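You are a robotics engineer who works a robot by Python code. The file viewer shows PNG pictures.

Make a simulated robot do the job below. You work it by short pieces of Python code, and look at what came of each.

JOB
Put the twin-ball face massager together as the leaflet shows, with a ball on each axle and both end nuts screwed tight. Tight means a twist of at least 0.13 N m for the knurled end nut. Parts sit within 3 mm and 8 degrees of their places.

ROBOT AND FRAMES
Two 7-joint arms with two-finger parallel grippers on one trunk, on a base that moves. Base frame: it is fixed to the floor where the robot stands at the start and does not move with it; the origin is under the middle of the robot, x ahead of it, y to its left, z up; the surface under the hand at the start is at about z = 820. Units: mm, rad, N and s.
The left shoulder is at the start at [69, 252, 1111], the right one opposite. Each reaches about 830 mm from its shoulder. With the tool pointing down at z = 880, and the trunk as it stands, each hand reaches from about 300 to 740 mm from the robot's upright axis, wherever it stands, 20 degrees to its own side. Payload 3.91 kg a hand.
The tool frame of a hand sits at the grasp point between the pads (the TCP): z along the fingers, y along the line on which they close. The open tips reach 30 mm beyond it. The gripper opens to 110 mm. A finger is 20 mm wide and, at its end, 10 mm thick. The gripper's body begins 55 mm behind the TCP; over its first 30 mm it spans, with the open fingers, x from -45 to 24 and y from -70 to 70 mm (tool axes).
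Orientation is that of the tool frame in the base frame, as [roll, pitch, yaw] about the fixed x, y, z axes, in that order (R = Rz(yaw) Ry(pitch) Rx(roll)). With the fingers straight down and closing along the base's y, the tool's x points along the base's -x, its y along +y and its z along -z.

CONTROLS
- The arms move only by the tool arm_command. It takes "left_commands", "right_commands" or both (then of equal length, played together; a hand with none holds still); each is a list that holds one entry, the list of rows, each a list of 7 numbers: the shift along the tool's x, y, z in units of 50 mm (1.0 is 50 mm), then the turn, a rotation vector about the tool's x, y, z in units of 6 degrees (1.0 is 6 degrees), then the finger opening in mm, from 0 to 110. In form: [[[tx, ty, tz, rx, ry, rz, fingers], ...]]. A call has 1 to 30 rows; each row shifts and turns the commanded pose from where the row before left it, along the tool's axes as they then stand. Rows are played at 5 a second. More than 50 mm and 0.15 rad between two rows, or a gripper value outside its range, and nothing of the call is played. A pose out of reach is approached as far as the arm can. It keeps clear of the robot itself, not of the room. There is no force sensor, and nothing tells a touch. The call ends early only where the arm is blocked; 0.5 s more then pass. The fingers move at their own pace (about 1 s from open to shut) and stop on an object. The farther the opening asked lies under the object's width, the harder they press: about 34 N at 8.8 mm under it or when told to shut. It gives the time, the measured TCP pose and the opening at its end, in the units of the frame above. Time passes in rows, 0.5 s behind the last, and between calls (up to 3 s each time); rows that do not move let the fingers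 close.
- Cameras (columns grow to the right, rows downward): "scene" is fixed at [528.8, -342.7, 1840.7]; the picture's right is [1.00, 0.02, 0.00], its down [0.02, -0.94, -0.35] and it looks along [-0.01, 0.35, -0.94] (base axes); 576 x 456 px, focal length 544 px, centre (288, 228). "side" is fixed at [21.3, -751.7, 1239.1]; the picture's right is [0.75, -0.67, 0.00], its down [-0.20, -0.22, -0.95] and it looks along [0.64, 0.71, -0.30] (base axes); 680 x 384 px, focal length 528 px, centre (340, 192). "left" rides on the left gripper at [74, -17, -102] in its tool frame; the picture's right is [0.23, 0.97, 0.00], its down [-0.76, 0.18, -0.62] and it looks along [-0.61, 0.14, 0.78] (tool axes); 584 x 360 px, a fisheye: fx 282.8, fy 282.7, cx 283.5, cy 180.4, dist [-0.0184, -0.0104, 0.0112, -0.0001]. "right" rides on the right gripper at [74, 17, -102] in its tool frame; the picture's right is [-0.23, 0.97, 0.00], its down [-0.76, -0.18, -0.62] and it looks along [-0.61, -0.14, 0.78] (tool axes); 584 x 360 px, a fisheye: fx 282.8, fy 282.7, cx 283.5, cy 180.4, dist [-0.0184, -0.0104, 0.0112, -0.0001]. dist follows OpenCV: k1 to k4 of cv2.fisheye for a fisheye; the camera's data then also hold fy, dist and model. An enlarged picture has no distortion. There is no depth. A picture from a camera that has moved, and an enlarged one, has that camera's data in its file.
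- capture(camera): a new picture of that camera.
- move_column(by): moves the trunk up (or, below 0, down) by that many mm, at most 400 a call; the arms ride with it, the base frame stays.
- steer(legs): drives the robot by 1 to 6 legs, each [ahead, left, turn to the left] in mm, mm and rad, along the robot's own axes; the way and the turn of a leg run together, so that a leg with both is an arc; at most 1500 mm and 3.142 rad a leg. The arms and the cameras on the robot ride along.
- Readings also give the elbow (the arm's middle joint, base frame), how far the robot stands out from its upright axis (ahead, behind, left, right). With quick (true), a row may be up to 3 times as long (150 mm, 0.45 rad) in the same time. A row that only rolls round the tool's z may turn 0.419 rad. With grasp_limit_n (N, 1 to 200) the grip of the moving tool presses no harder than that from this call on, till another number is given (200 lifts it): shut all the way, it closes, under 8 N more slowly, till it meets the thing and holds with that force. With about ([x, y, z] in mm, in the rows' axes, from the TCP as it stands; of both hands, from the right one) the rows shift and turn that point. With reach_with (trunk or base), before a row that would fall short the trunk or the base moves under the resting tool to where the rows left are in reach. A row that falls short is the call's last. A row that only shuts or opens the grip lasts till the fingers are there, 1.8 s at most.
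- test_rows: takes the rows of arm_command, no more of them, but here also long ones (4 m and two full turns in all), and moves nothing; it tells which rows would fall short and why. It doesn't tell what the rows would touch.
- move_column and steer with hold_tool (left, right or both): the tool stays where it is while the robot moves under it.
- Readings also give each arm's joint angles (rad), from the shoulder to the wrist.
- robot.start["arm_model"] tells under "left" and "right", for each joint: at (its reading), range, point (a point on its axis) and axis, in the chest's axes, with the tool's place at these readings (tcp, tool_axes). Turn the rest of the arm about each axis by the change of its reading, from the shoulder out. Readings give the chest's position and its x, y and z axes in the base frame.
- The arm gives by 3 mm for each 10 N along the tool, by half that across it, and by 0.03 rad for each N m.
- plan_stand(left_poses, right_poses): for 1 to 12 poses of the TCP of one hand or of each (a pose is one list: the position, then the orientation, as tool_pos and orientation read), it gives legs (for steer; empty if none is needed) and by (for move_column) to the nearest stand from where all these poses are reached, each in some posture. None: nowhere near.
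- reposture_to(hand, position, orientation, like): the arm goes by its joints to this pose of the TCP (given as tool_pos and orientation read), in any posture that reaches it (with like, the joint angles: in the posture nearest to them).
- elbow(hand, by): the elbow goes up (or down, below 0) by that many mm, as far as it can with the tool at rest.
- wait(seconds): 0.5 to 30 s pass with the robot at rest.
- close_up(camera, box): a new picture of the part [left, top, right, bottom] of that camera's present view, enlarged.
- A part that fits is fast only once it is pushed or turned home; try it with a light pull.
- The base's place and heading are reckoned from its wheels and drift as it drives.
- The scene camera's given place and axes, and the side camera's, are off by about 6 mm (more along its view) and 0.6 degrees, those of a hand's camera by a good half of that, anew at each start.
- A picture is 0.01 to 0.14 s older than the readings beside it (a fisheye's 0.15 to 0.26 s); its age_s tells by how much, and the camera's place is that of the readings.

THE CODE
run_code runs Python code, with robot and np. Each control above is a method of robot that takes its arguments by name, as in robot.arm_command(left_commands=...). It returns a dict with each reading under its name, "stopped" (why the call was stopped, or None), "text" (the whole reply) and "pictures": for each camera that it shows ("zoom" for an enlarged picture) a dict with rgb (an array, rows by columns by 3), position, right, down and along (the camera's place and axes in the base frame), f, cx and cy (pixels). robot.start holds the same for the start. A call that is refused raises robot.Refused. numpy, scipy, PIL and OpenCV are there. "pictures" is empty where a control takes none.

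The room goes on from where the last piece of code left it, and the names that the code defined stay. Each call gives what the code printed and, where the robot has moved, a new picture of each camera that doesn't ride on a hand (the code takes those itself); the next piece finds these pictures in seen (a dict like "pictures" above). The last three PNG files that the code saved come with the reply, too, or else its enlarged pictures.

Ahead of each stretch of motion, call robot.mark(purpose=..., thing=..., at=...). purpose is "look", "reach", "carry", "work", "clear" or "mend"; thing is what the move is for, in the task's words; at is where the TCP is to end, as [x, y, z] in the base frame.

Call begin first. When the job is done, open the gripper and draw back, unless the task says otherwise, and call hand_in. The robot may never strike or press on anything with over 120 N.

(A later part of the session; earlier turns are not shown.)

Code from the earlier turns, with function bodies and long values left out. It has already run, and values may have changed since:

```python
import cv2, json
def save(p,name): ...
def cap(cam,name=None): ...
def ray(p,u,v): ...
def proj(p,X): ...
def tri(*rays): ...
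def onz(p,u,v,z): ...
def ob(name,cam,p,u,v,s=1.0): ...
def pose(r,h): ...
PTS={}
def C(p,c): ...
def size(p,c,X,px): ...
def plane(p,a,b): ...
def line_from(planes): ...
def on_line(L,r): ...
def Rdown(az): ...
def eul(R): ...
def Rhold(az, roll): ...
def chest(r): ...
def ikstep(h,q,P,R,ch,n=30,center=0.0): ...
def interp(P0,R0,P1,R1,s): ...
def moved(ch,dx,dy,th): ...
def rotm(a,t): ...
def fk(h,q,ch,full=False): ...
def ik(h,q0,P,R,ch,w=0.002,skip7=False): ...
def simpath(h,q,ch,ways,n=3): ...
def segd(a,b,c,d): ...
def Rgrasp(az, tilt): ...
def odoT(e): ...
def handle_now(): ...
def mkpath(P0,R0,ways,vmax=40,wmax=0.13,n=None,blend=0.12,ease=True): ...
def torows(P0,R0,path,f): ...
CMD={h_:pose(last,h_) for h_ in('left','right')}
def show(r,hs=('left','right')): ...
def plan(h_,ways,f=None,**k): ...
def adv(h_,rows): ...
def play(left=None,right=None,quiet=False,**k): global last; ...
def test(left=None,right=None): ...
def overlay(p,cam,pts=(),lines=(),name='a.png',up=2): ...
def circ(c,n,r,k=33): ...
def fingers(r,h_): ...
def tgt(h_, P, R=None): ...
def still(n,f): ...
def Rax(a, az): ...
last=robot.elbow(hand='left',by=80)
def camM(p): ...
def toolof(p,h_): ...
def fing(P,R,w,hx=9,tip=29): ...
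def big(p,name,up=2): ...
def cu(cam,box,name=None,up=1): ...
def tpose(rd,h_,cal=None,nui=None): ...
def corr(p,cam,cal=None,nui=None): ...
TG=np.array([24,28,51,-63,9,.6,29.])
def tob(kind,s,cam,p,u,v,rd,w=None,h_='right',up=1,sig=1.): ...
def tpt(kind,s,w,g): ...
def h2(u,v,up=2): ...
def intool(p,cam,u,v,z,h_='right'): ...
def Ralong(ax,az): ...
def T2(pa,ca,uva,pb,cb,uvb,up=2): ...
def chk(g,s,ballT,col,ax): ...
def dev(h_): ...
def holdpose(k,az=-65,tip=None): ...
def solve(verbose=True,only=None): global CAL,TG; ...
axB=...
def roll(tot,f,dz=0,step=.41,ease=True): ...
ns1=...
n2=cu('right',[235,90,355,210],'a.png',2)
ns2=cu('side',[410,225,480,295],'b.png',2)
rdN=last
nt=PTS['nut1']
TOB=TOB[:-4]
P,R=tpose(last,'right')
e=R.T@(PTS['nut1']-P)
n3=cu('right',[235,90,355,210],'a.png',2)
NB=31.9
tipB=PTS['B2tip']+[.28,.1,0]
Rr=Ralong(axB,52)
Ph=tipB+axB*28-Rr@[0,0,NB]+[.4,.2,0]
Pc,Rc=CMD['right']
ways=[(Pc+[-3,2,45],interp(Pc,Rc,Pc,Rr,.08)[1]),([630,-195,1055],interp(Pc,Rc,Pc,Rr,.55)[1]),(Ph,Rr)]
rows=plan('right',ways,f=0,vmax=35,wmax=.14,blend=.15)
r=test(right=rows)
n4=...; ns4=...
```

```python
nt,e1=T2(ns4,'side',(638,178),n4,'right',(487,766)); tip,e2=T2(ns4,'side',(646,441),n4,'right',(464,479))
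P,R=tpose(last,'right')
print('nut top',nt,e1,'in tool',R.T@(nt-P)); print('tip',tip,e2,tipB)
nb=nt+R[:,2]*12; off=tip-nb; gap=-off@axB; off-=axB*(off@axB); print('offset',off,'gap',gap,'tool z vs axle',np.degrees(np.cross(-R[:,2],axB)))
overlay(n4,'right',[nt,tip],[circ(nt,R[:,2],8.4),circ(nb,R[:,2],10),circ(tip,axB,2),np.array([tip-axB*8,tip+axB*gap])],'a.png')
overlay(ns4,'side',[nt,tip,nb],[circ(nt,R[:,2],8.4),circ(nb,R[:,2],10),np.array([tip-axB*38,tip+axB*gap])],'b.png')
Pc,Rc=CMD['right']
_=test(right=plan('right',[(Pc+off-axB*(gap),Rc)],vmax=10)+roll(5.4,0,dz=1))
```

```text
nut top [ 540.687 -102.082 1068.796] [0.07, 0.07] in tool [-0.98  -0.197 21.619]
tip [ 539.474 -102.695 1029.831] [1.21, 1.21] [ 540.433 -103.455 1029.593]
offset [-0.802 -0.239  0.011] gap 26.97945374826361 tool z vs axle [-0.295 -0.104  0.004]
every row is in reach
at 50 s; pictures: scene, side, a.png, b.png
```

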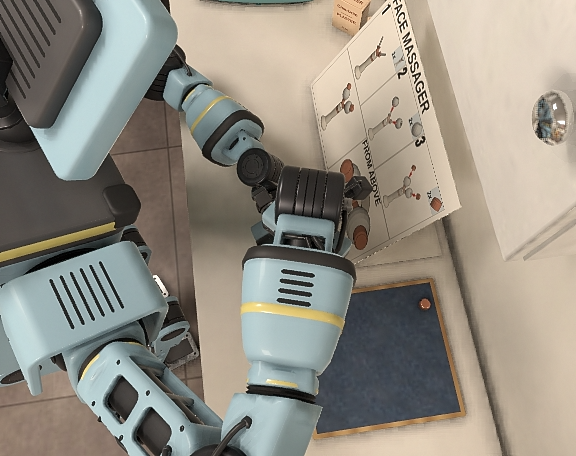

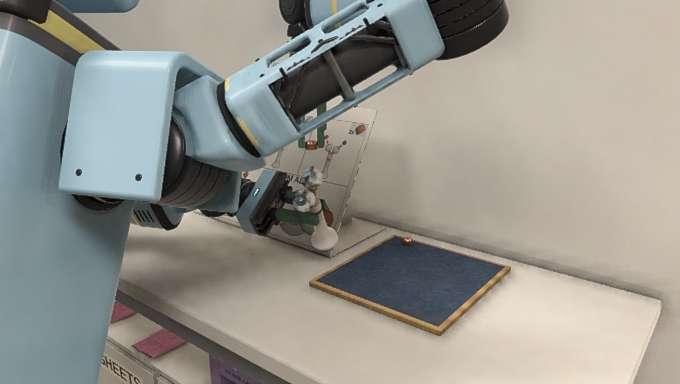

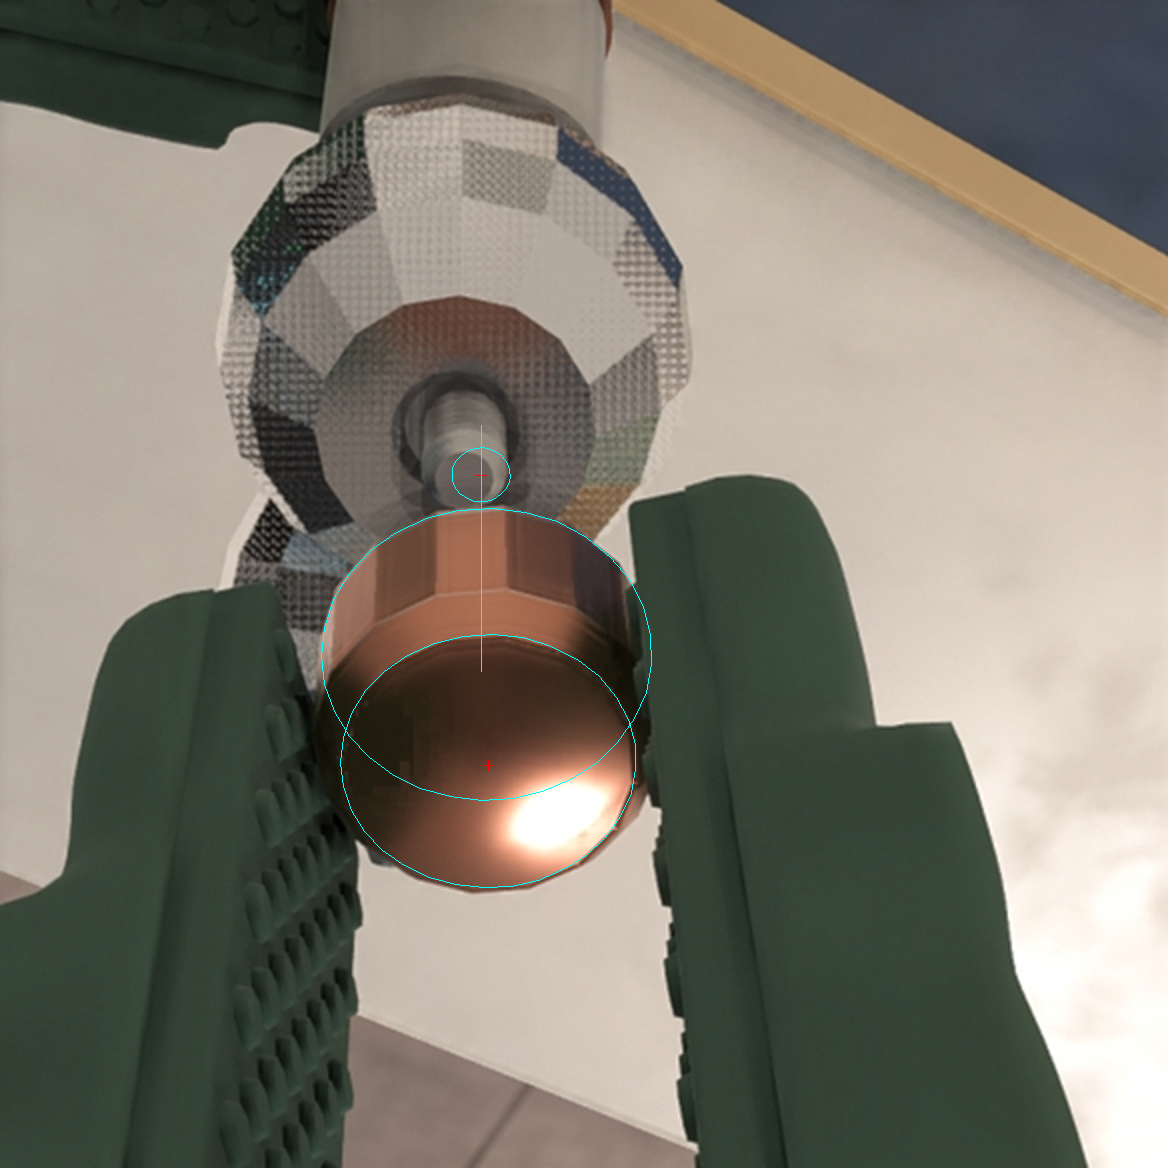

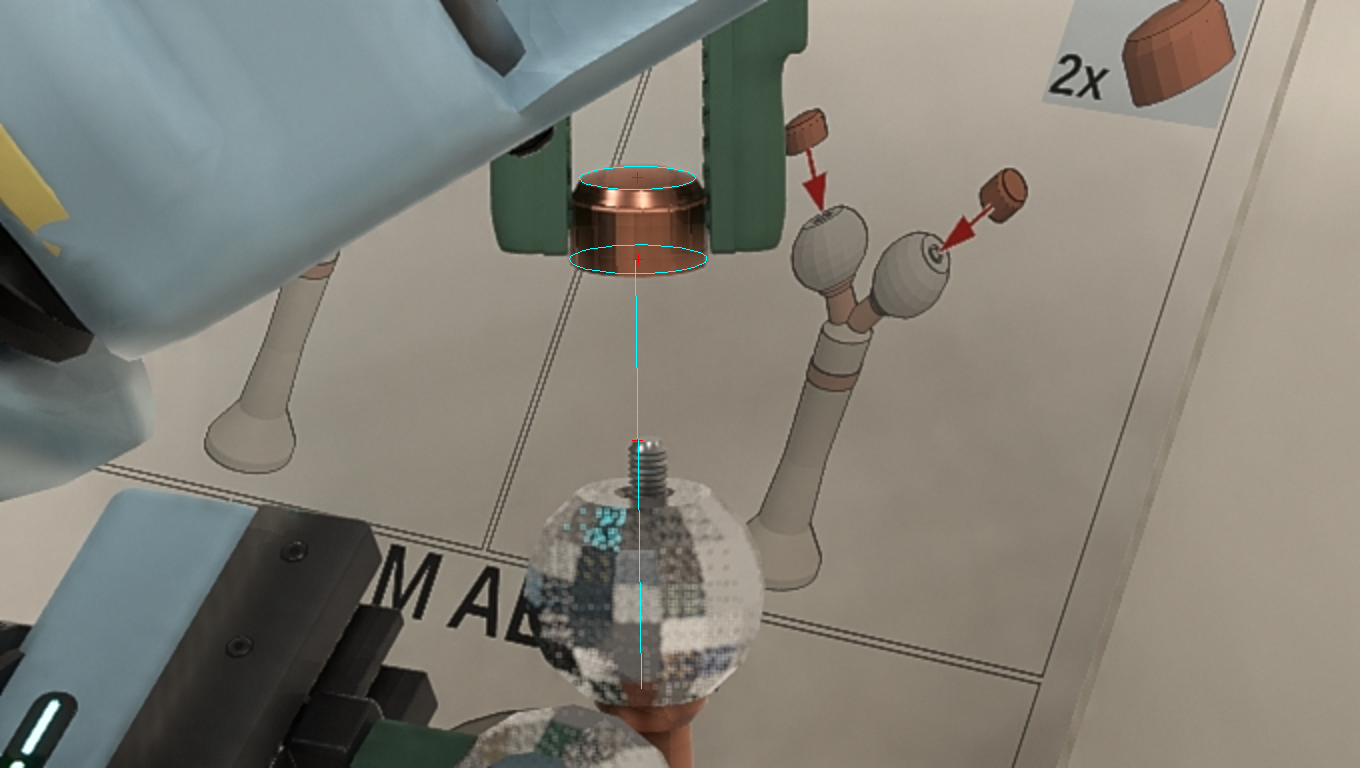

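```python
n4b=cu('right',[235,70,355,190],'a.png',2); ns4b=cu('side',[280,125,350,195],'b.png',2)
print(n4['age_s'],n4b['age_s'],n4['position'],n4b['position'],np.abs(n4['rgb'].astype(int)-n4b['rgb']).mean(),np.abs(ns4['rgb'].astype(int)-ns4b['rgb']).mean())
```

```text
0.188 0.188 [ 602.3  -53.4 1189.8] [ 602.3  -53.4 1189.8] 2.175904641271033 0.8033458435457517
at 50 s; pictures: a.png, b.png
```

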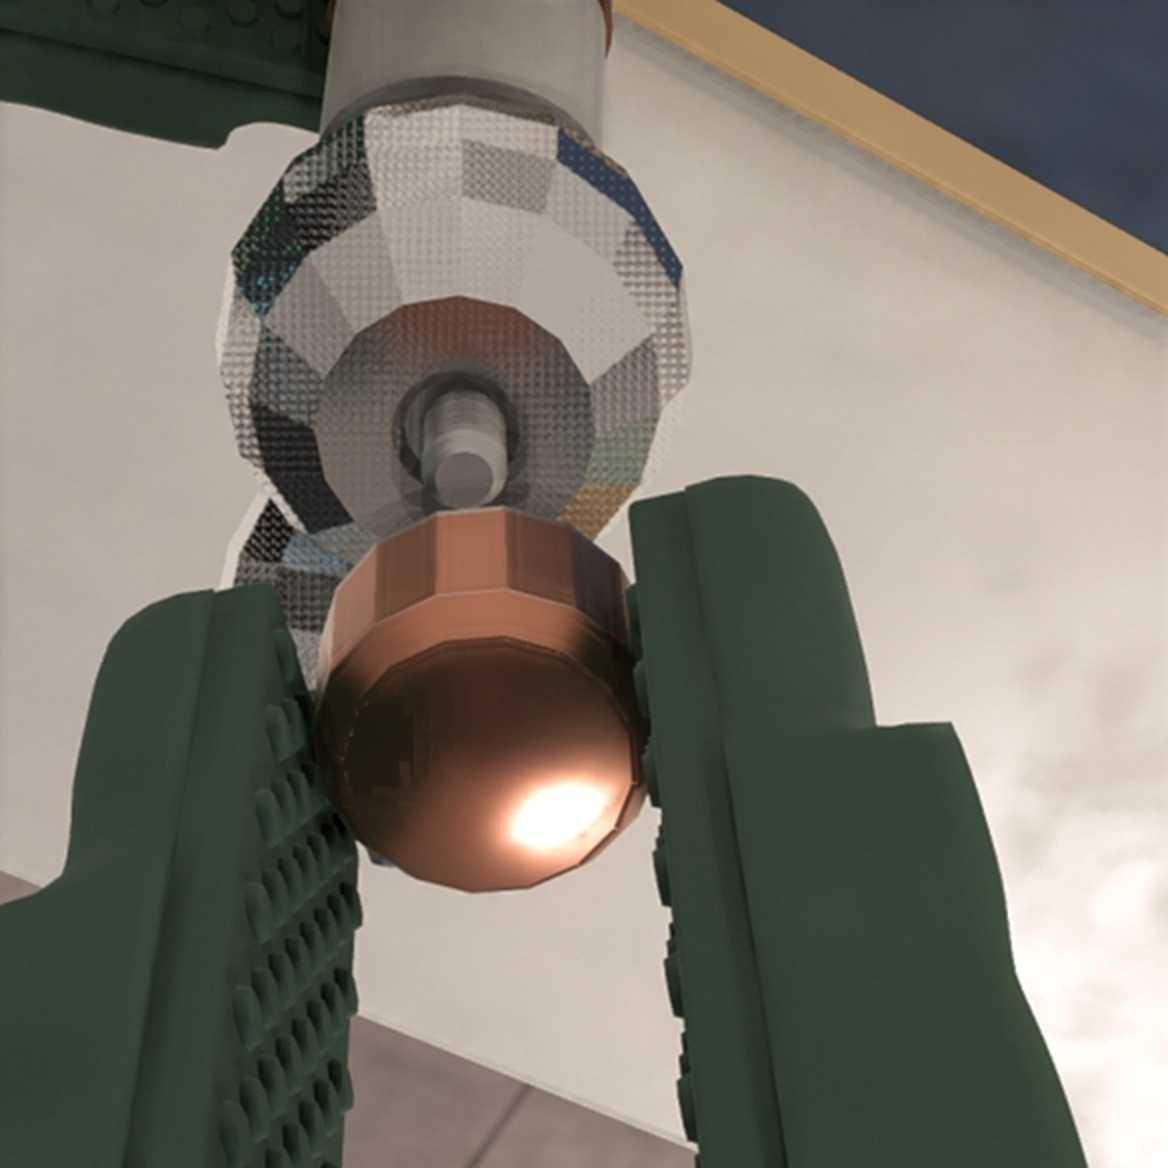

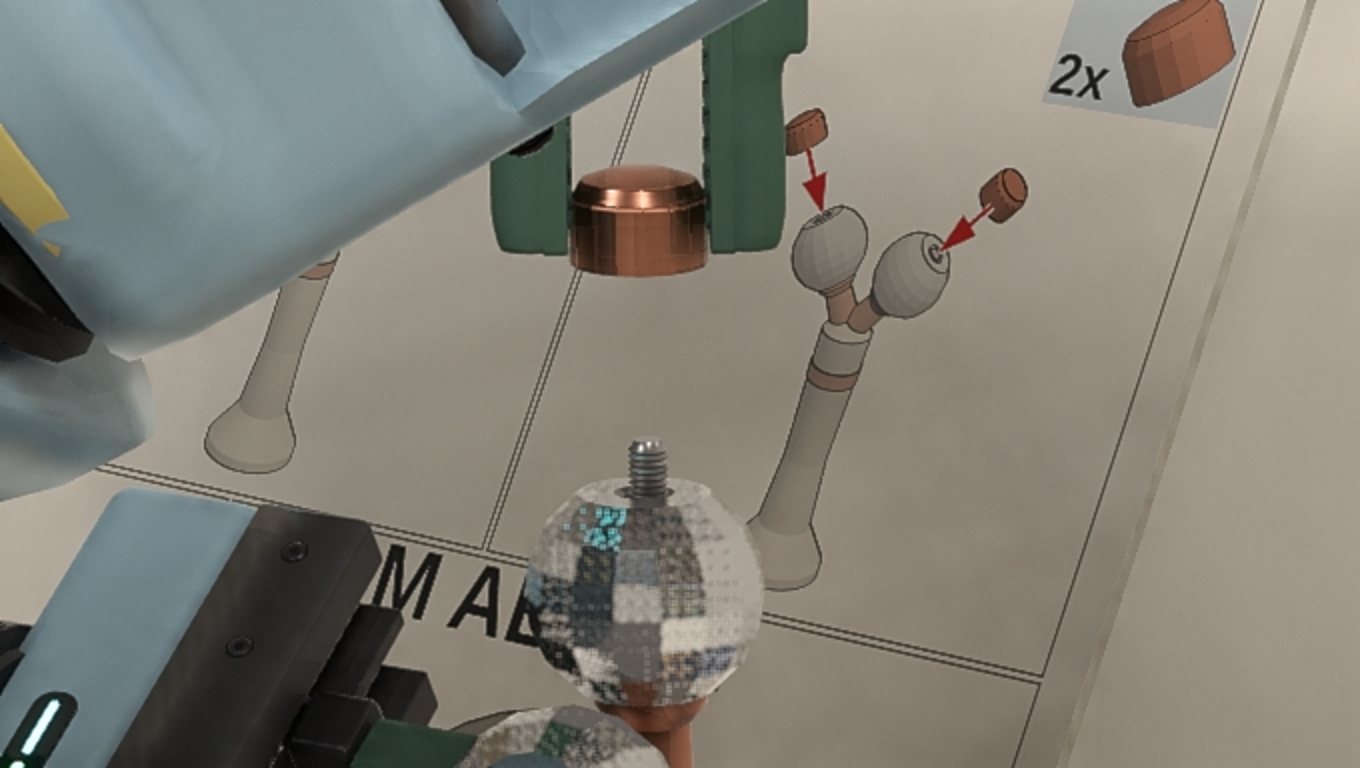

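```python
last=robot.wait(seconds=.5); show(last)
n4=cu('right',[235,70,355,190],'a.png',2); ns4=cu('side',[280,125,350,195],'b.png',2)
```

```text
t 50.4 stopped None
  left [543.3 -80.4 946.5] [-1.642 -1.    -2.647] w 22.4 dP [-0.32  0.   -0.  ] dR [-0.004  0.004 -0.002] q [1.531, -0.075, -1.426, 1.443, 2.107, -0.295, 1.473] elb [247.2, 308.7, 940.1]
  right [ 542.  -101.6 1090.5] [-3.136  0.01   0.906] w 18.9 dP [0.57 0.99 1.01] dR [ 0.007  0.001 -0.002] q [0.115, 2.089, 0.766, 2.161, 2.149, -1.557, -2.594] elb [480.6, -404.4, 1267.7]
at 50 s; pictures: scene, side, a.png, b.png
```

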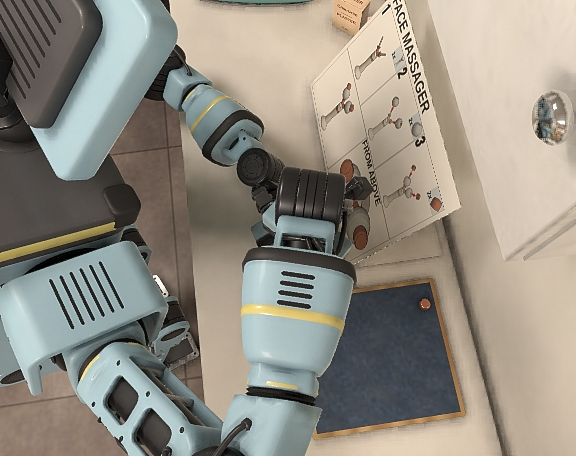

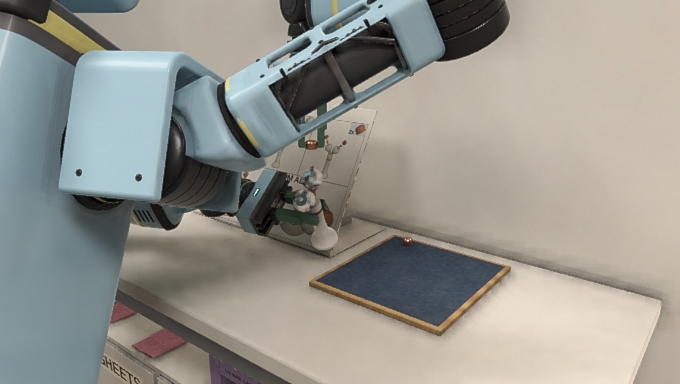

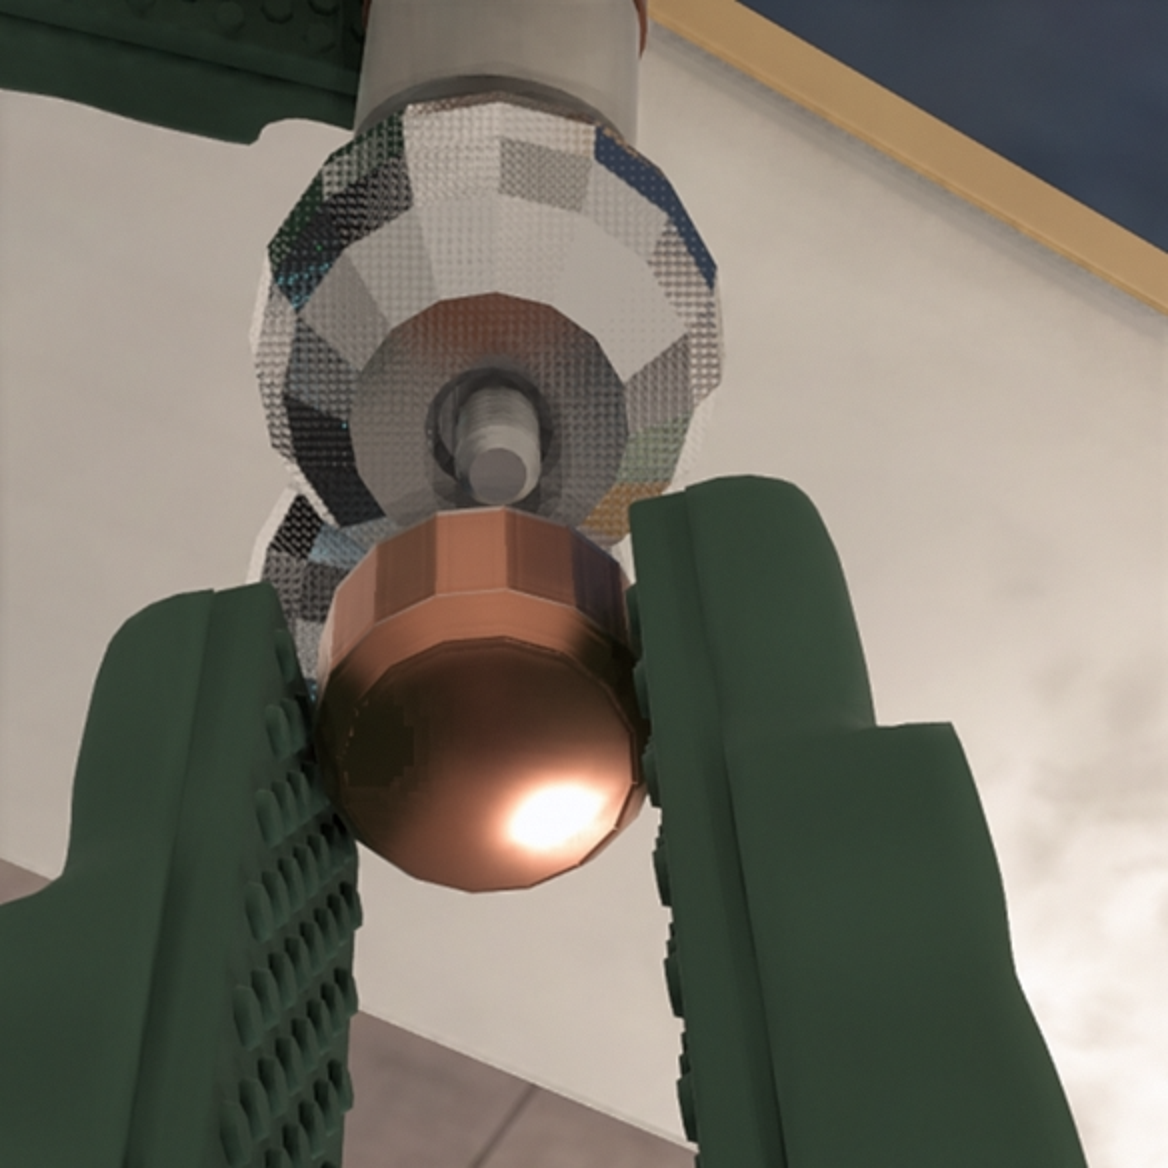

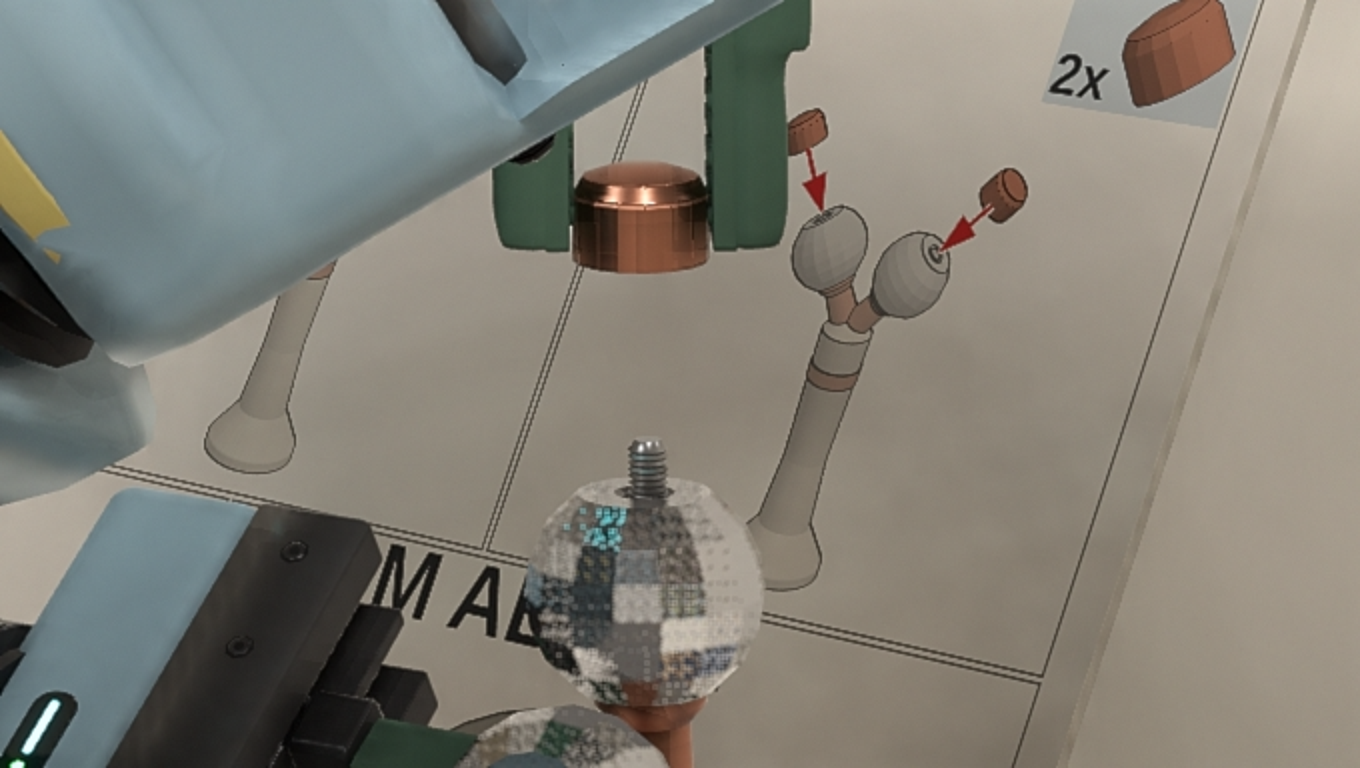

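```python
nt,e1=T2(ns4,'side',(640.5,174),n4,'right',(487,766)); tip,e2=T2(ns4,'side',(646,440),n4,'right',(497,475))
P,R=tpose(last,'right')
print('nut top',nt,e1,'in tool',R.T@(nt-P)); print('tip',tip,e2,tipB)
nb=nt+R[:,2]*12.3; off=tip-nb; gap=-off@axB; off-=axB*(off@axB); print('offset',off,'gap',gap,'tool z vs axle',np.degrees(np.cross(-R[:,2],axB)))
a=intool(n4,'right',*h2(487,766),19.9); b=intool(n4,'right',*h2(497,475),19.9+12.3+gap); print(a,b)
d=R@(b-a); print(d-axB*(d@axB))
```

```text
nut top [ 541.18  -102.142 1069.321] [0.02, 0.02] in tool [-0.721 -0.192 21.188]
tip [ 540.412 -103.672 1029.889] [0.14, 0.14] [ 540.433 -103.455 1029.593]
offset [-0.368 -1.172  0.017] gap 27.152544315407493 tool z vs axle [-0.387 -0.034  0.004]
[ 0.062 -0.041 19.9  ] [-1.404  0.629 59.353]
[-0.4   -1.3    0.019]
at 50 s; pictures: none, as the robot has not moved
```

```python
Pc,Rc=CMD['right']; o=np.array([-.38,-1.25,0])
path=[(Pc+o*a-axB*d,Rc) for a,d in((.4,4),(.8,11),(1,18),(1,23.5),(1,26.5),(1,28.2),(1,29.2),(1,29.2))]
play(right=torows(Pc,Rc,path,0.))
SB=[285,148,345,198]
n5=cu('right',[235,70,355,190],'a.png'); ns5=cu('side',SB,'b.png',2); nl5=cu('left',[195,0,335,110],'c.png')
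```

```text
t 52.2 stopped None
  left [543.1 -80.8 946.6] [-1.642 -0.997 -2.647] w 22.4 dP [-0.52 -0.4   0.1 ] dR [-0.003  0.001 -0.002] q [1.529, -0.077, -1.426, 1.445, 2.107, -0.295, 1.471] elb [247.2, 308.7, 940.1]
  right [ 539.4 -104.4 1059.9] [-3.136  0.01   0.906] w 18.9 dP [-1.36 -0.24 -0.39] dR [ 0.007  0.001 -0.002] q [0.084, 2.059, 0.731, 2.217, 2.084, -1.503, -2.569] elb [488.9, -407.4, 1256.2]
at 52 s; pictures: scene, side, a.png, b.png, c.png
```

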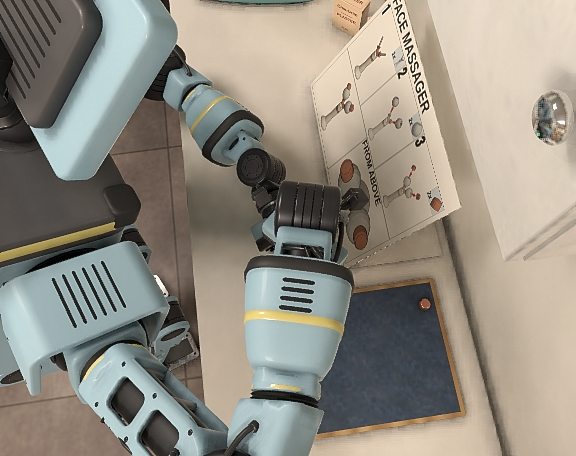

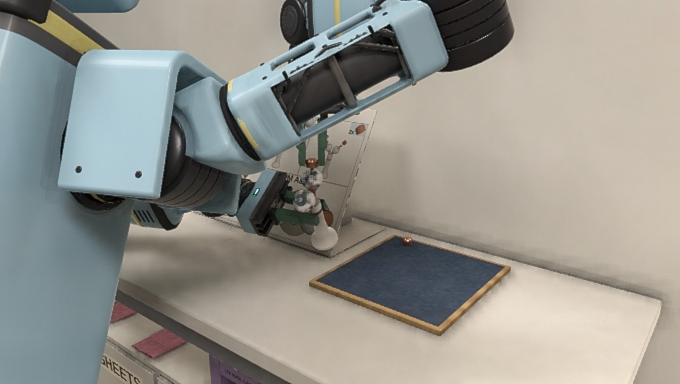

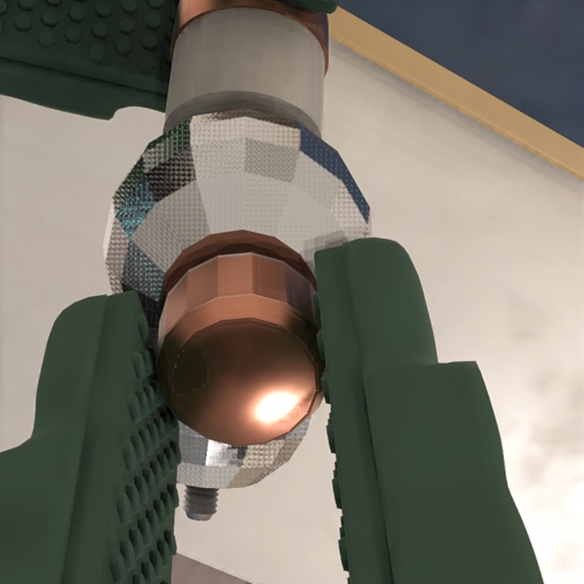

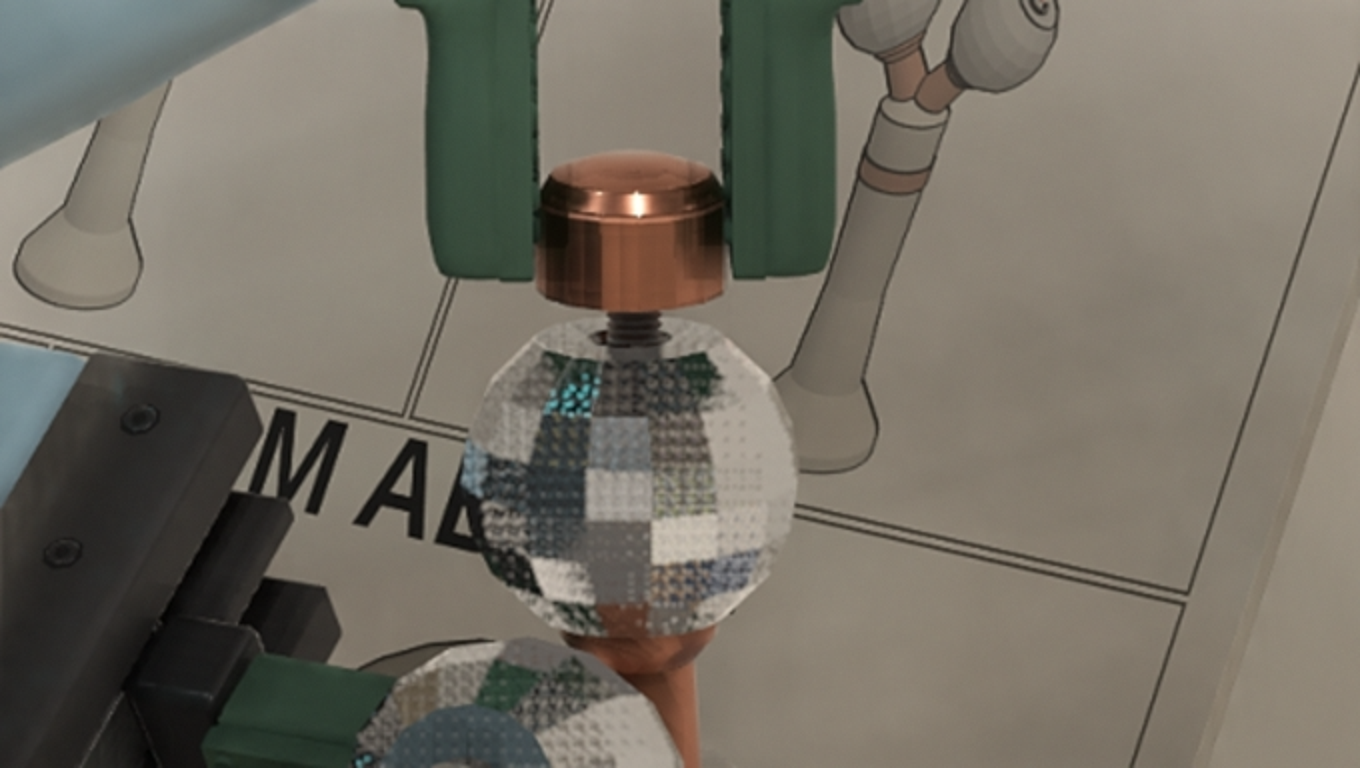

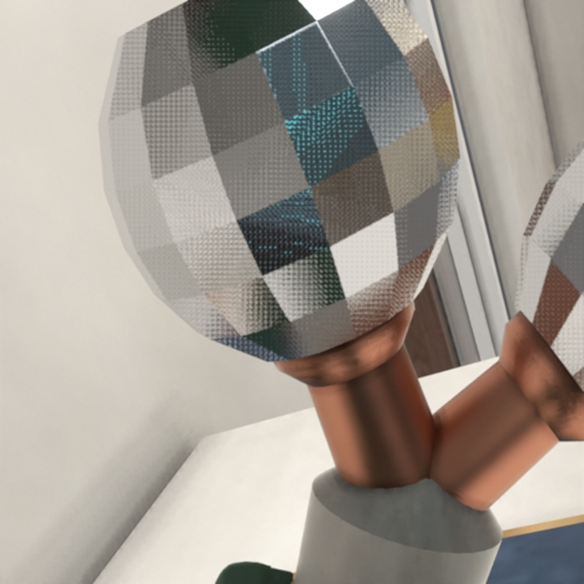

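```python
def nrm(p,u,v,up=2):
    u,v=h2(u,v,up); return np.array([(u-p['cx'])/p['f'],(v-p['cy'])/p['f']])*855
print(nrm(ns5,139,418)-nrm(ns4,295,550),nrm(ns5,62,551)-nrm(ns4,238,646),'ball top',nrm(ns5,631,338)-nrm(ns4,644,492),'nut top edge',nrm(ns5,631,151)-nrm(ns4,640.5,161), ns5['f']/855*2)
def rewarp(p,q):
    # picture p as it would look with the zoom box of q (same camera)
    s=q['f']/p['f']; M=np.array([[s,0,q['cx']-s*p['cx']],[0,s,q['cy']-s*p['cy']]])
    return cv2.warpAffine(np.asarray(p['rgb']).astype(np.uint8),M,q['rgb'].shape[1::-1],flags=cv2.INTER_CUBIC)
def shift(a,b,box,m=12):
    # where the patch box of a lies in b (px)
    ga=cv2.GaussianBlur(cv2.cvtColor(np.asarray(a).astype(np.uint8),cv2.COLOR_RGB2GRAY).astype(np.float32),(0,0),1.2); gb=cv2.GaussianBlur(cv2.cvtColor(np.asarray(b).astype(np.uint8),cv2.COLOR_RGB2GRAY).astype(np.float32),(0,0),1.2)
    l,t,r,bm=box; L,T=max(l-m,0),max(t-m,0)
    c=cv2.matchTemplate(gb[T:bm+m,L:r+m],ga[t:bm,l:r],cv2.TM_CCOEFF_NORMED); i,j=np.unravel_index(c.argmax(),c.shape)
    def sub(x,k): return 0 if k in(0,len(x)-1) else .5*(x[k-1]-x[k+1])/(x[k-1]-2*x[k]+x[k+1])
    return np.array([L+j+sub(c[i],j)-l,T+i+sub(c[:,j],i)-t]),float(c.max())
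ref=rewarp(ns4,ns5); k=ns5['f']/855
for nm,bx in(('gripper',(14,185,140,300)),('ballB',(225,175,405,335)),('leaflet',(480,250,640,340))):
    s,c=shift(ref,ns5['rgb'],bx); print(nm,s/k,c)
```

```text
[-0.203  0.148] [ 0.092 -0.   ] ball top [0.156 0.274] nut top edge [ 0.673 29.44 ] 9.47672514619883
gripper [0.041 0.021] 0.9897475838661194
ballB [-0.013  0.283] 0.8995831608772278
leaflet [0.061 0.021] 0.930700421333313
at 52 s; pictures: none, as the robot has not moved
```

```python
robot.mark(purpose="work",thing="end nut",at=(CMD['right'][0]-axB*5.4).round(0).tolist())
def dz(d,f=0.): return [[0,0,d/50,0,0,0,float(f)]]
play(right=dz(.75)+dz(.75)+still(1,0))
REF=ns5
def meas(name='b.png',ref=None):
    p=cu('side',SB,name,2); ref=ref or REF; k=p['f']/855
    out={}
    for nm,bx in(('gripper',(14,185,140,300)),('ballA',(190,322,320,370)),('collar',(280,300,370,345))):
        s,c=shift(ref['rgb'],p['rgb'],bx); out[nm]=((s/k).round(2).tolist(),round(c,2))
    print(out); return p
ns6=meas(); print(shift(REF['rgb'],ns6['rgb'],(262,70,370,158),25)[0]/(REF['f']/855))
```

```text
t 52.9 stopped None
  left [543.2 -80.8 946.3] [-1.644 -0.998 -2.649] w 22.4 dP [-0.42 -0.4  -0.2 ] dR [-0.002  0.003 -0.005] q [1.529, -0.077, -1.426, 1.443, 2.107, -0.295, 1.473] elb [247.2, 308.7, 940.1]
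  right [ 541.  -104.4 1058.4] [-3.136  0.01   0.906] w 18.9 dP [ 0.26 -0.22 -0.39] dR [ 0.007  0.001 -0.002] q [0.08, 2.059, 0.73, 2.217, 2.08, -1.499, -2.569] elb [488.9, -407.4, 1256.2]
{'gripper': ([0.05, 0.15], 0.99), 'ballA': ([0.2, 0.03], 0.99), 'collar': ([0.22, 0.04], 0.99)}
[0.522 1.402]
at 53 s; pictures: scene, side, b.png
```

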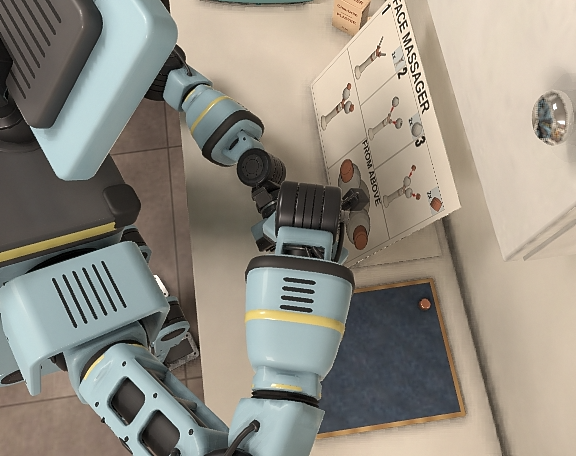

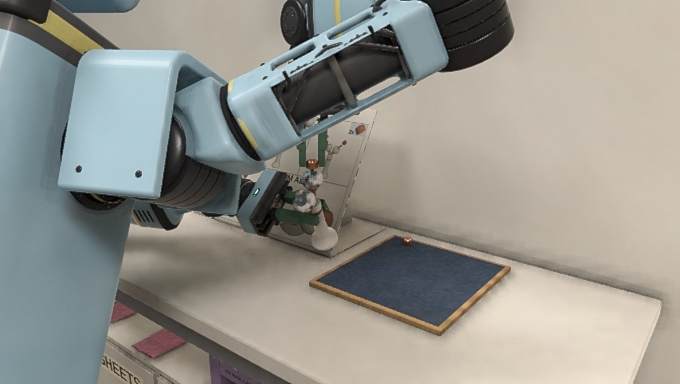

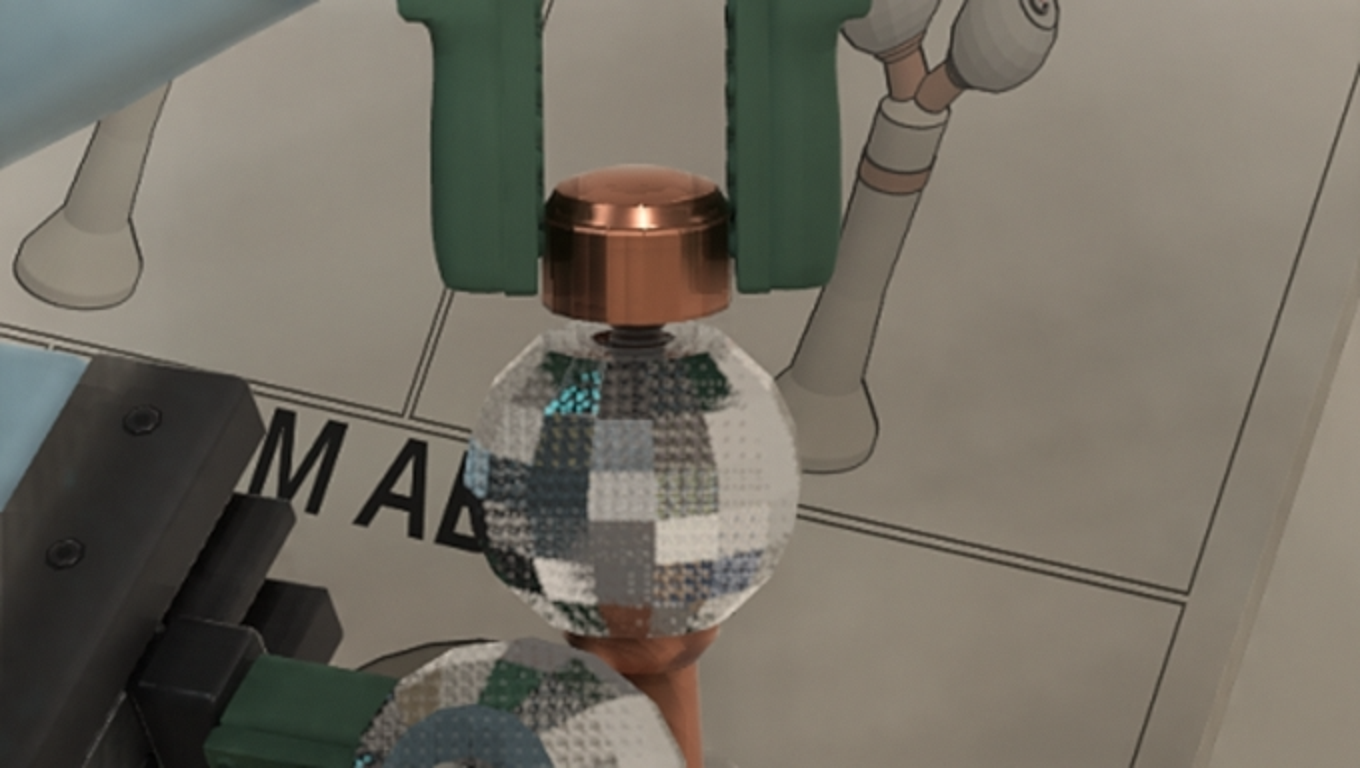

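```python
rows=dz(1.1)+roll(5.3,0,dz=1.0)+still(1,0)
try:
    play(right=rows)
except robot.Refused as e:
    print('refused',e)
ns7=meas(); n7=cu('right',[235,70,355,190],'a.png')
```

```text
t 56.5 stopped None
  left [543.2 -80.5 946.1] [-1.644 -0.998 -2.646] w 22.4 dP [-0.42 -0.1  -0.4 ] dR [-0.002  0.003 -0.002] q [1.518, -0.077, -1.422, 1.438, 2.107, -0.302, 1.461] elb [245.7, 308.5, 940.7]
  right [ 539.8 -104.6 1056.7] [-3.131  0.01   1.884] w 18.9 dP [-0.92 -0.4   0.01] dR [-0.002 -0.003 -0.007] q [0.349, 2.374, 0.291, 2.222, 2.278, -1.183, 2.522] elb [431.4, -371.9, 1347.4]
{'gripper': ([0.04, 0.31], 0.9), 'ballA': ([0.25, 0.47], 0.93), 'collar': ([0.18, 0.42], 0.88)}
at 56 s; pictures: scene, side, b.png, a.png
```

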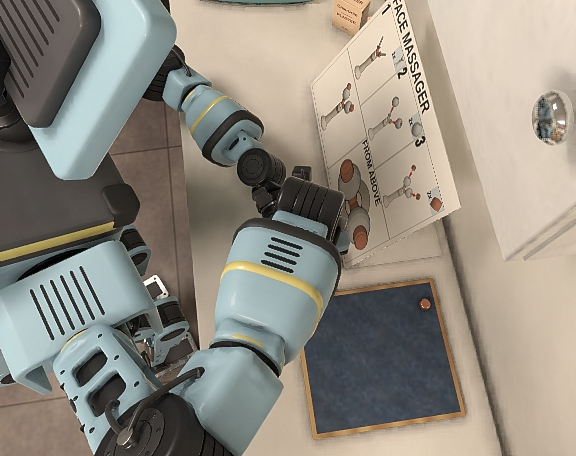

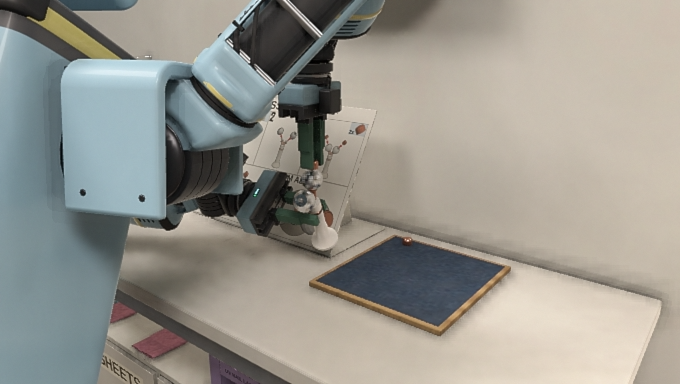

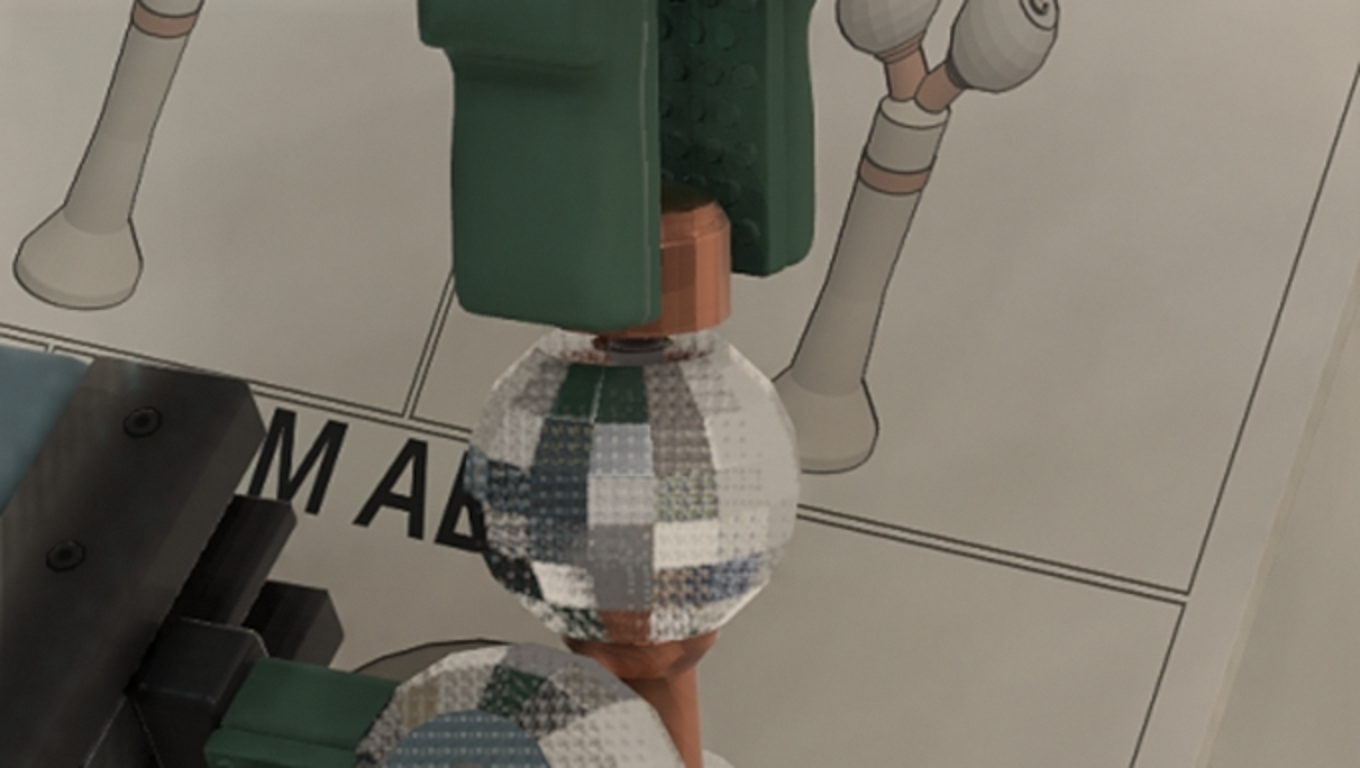

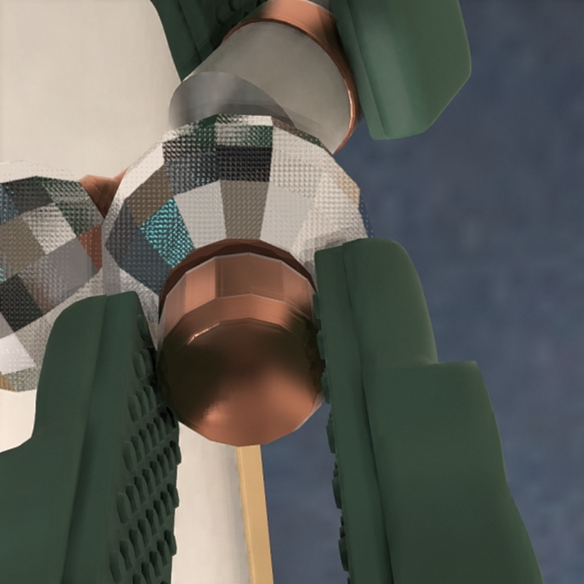

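```python
def rewind(ang=5.3,up=0.,w=28):
    return still(1,w)+roll(-ang,w,dz=-up)+still(1,0)
play(right=rewind(up=.8)+still(1,0))
ns8=meas('a.png')
play(right=roll(5.3,0,dz=.9)+still(1,0))
ns9=meas('b.png'); n9=cu('right',[235,70,355,190],'c.png')
```

```text
t 61.0 stopped None
  left [543.4 -80.7 946.4] [-1.645 -1.001 -2.646] w 22.4 dP [-0.22 -0.3  -0.1 ] dR [-0.003  0.006 -0.003] q [1.527, -0.077, -1.426, 1.442, 2.108, -0.297, 1.473] elb [248.2, 311.9, 941.8]
  right [ 539.5 -105.2 1057.4] [3.139 0.011 0.912] w 18.6 dP [-1.23 -1.01 -0.09] dR [ 0.001 -0.005  0.004] q [-0.134, 1.983, 0.986, 2.22, 2.016, -1.613, -2.513] elb [505.8, -410.9, 1226.0]
{'gripper': ([0.08, 0.2], 0.98), 'ballA': ([1.01, -0.23], 0.97), 'collar': ([0.93, -0.12], 0.96)}
t 64.2 stopped None
  left [543.2 -80.6 946.5] [-1.643 -0.996 -2.65 ] w 22.4 dP [-0.42 -0.2  -0.  ] dR [-0.002  0.001 -0.005] q [1.517, -0.077, -1.421, 1.438, 2.107, -0.304, 1.459] elb [245.5, 310.8, 941.2]
  right [ 541.2 -104.2 1055.6] [-3.131  0.007  1.889] w 18.5 dP [ 0.48  0.   -0.99] dR [ 0.001 -0.002 -0.002] q [0.346, 2.358, 0.3, 2.224, 2.267, -1.19, 2.527] elb [435.1, -376.7, 1347.0]
{'gripper': ([0.03, 0.08], 0.92), 'ballA': ([0.18, -0.03], 0.94), 'collar': ([0.19, -0.03], 0.91)}
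at 64 s; pictures: scene, side, a.png, b.png, c.png
```

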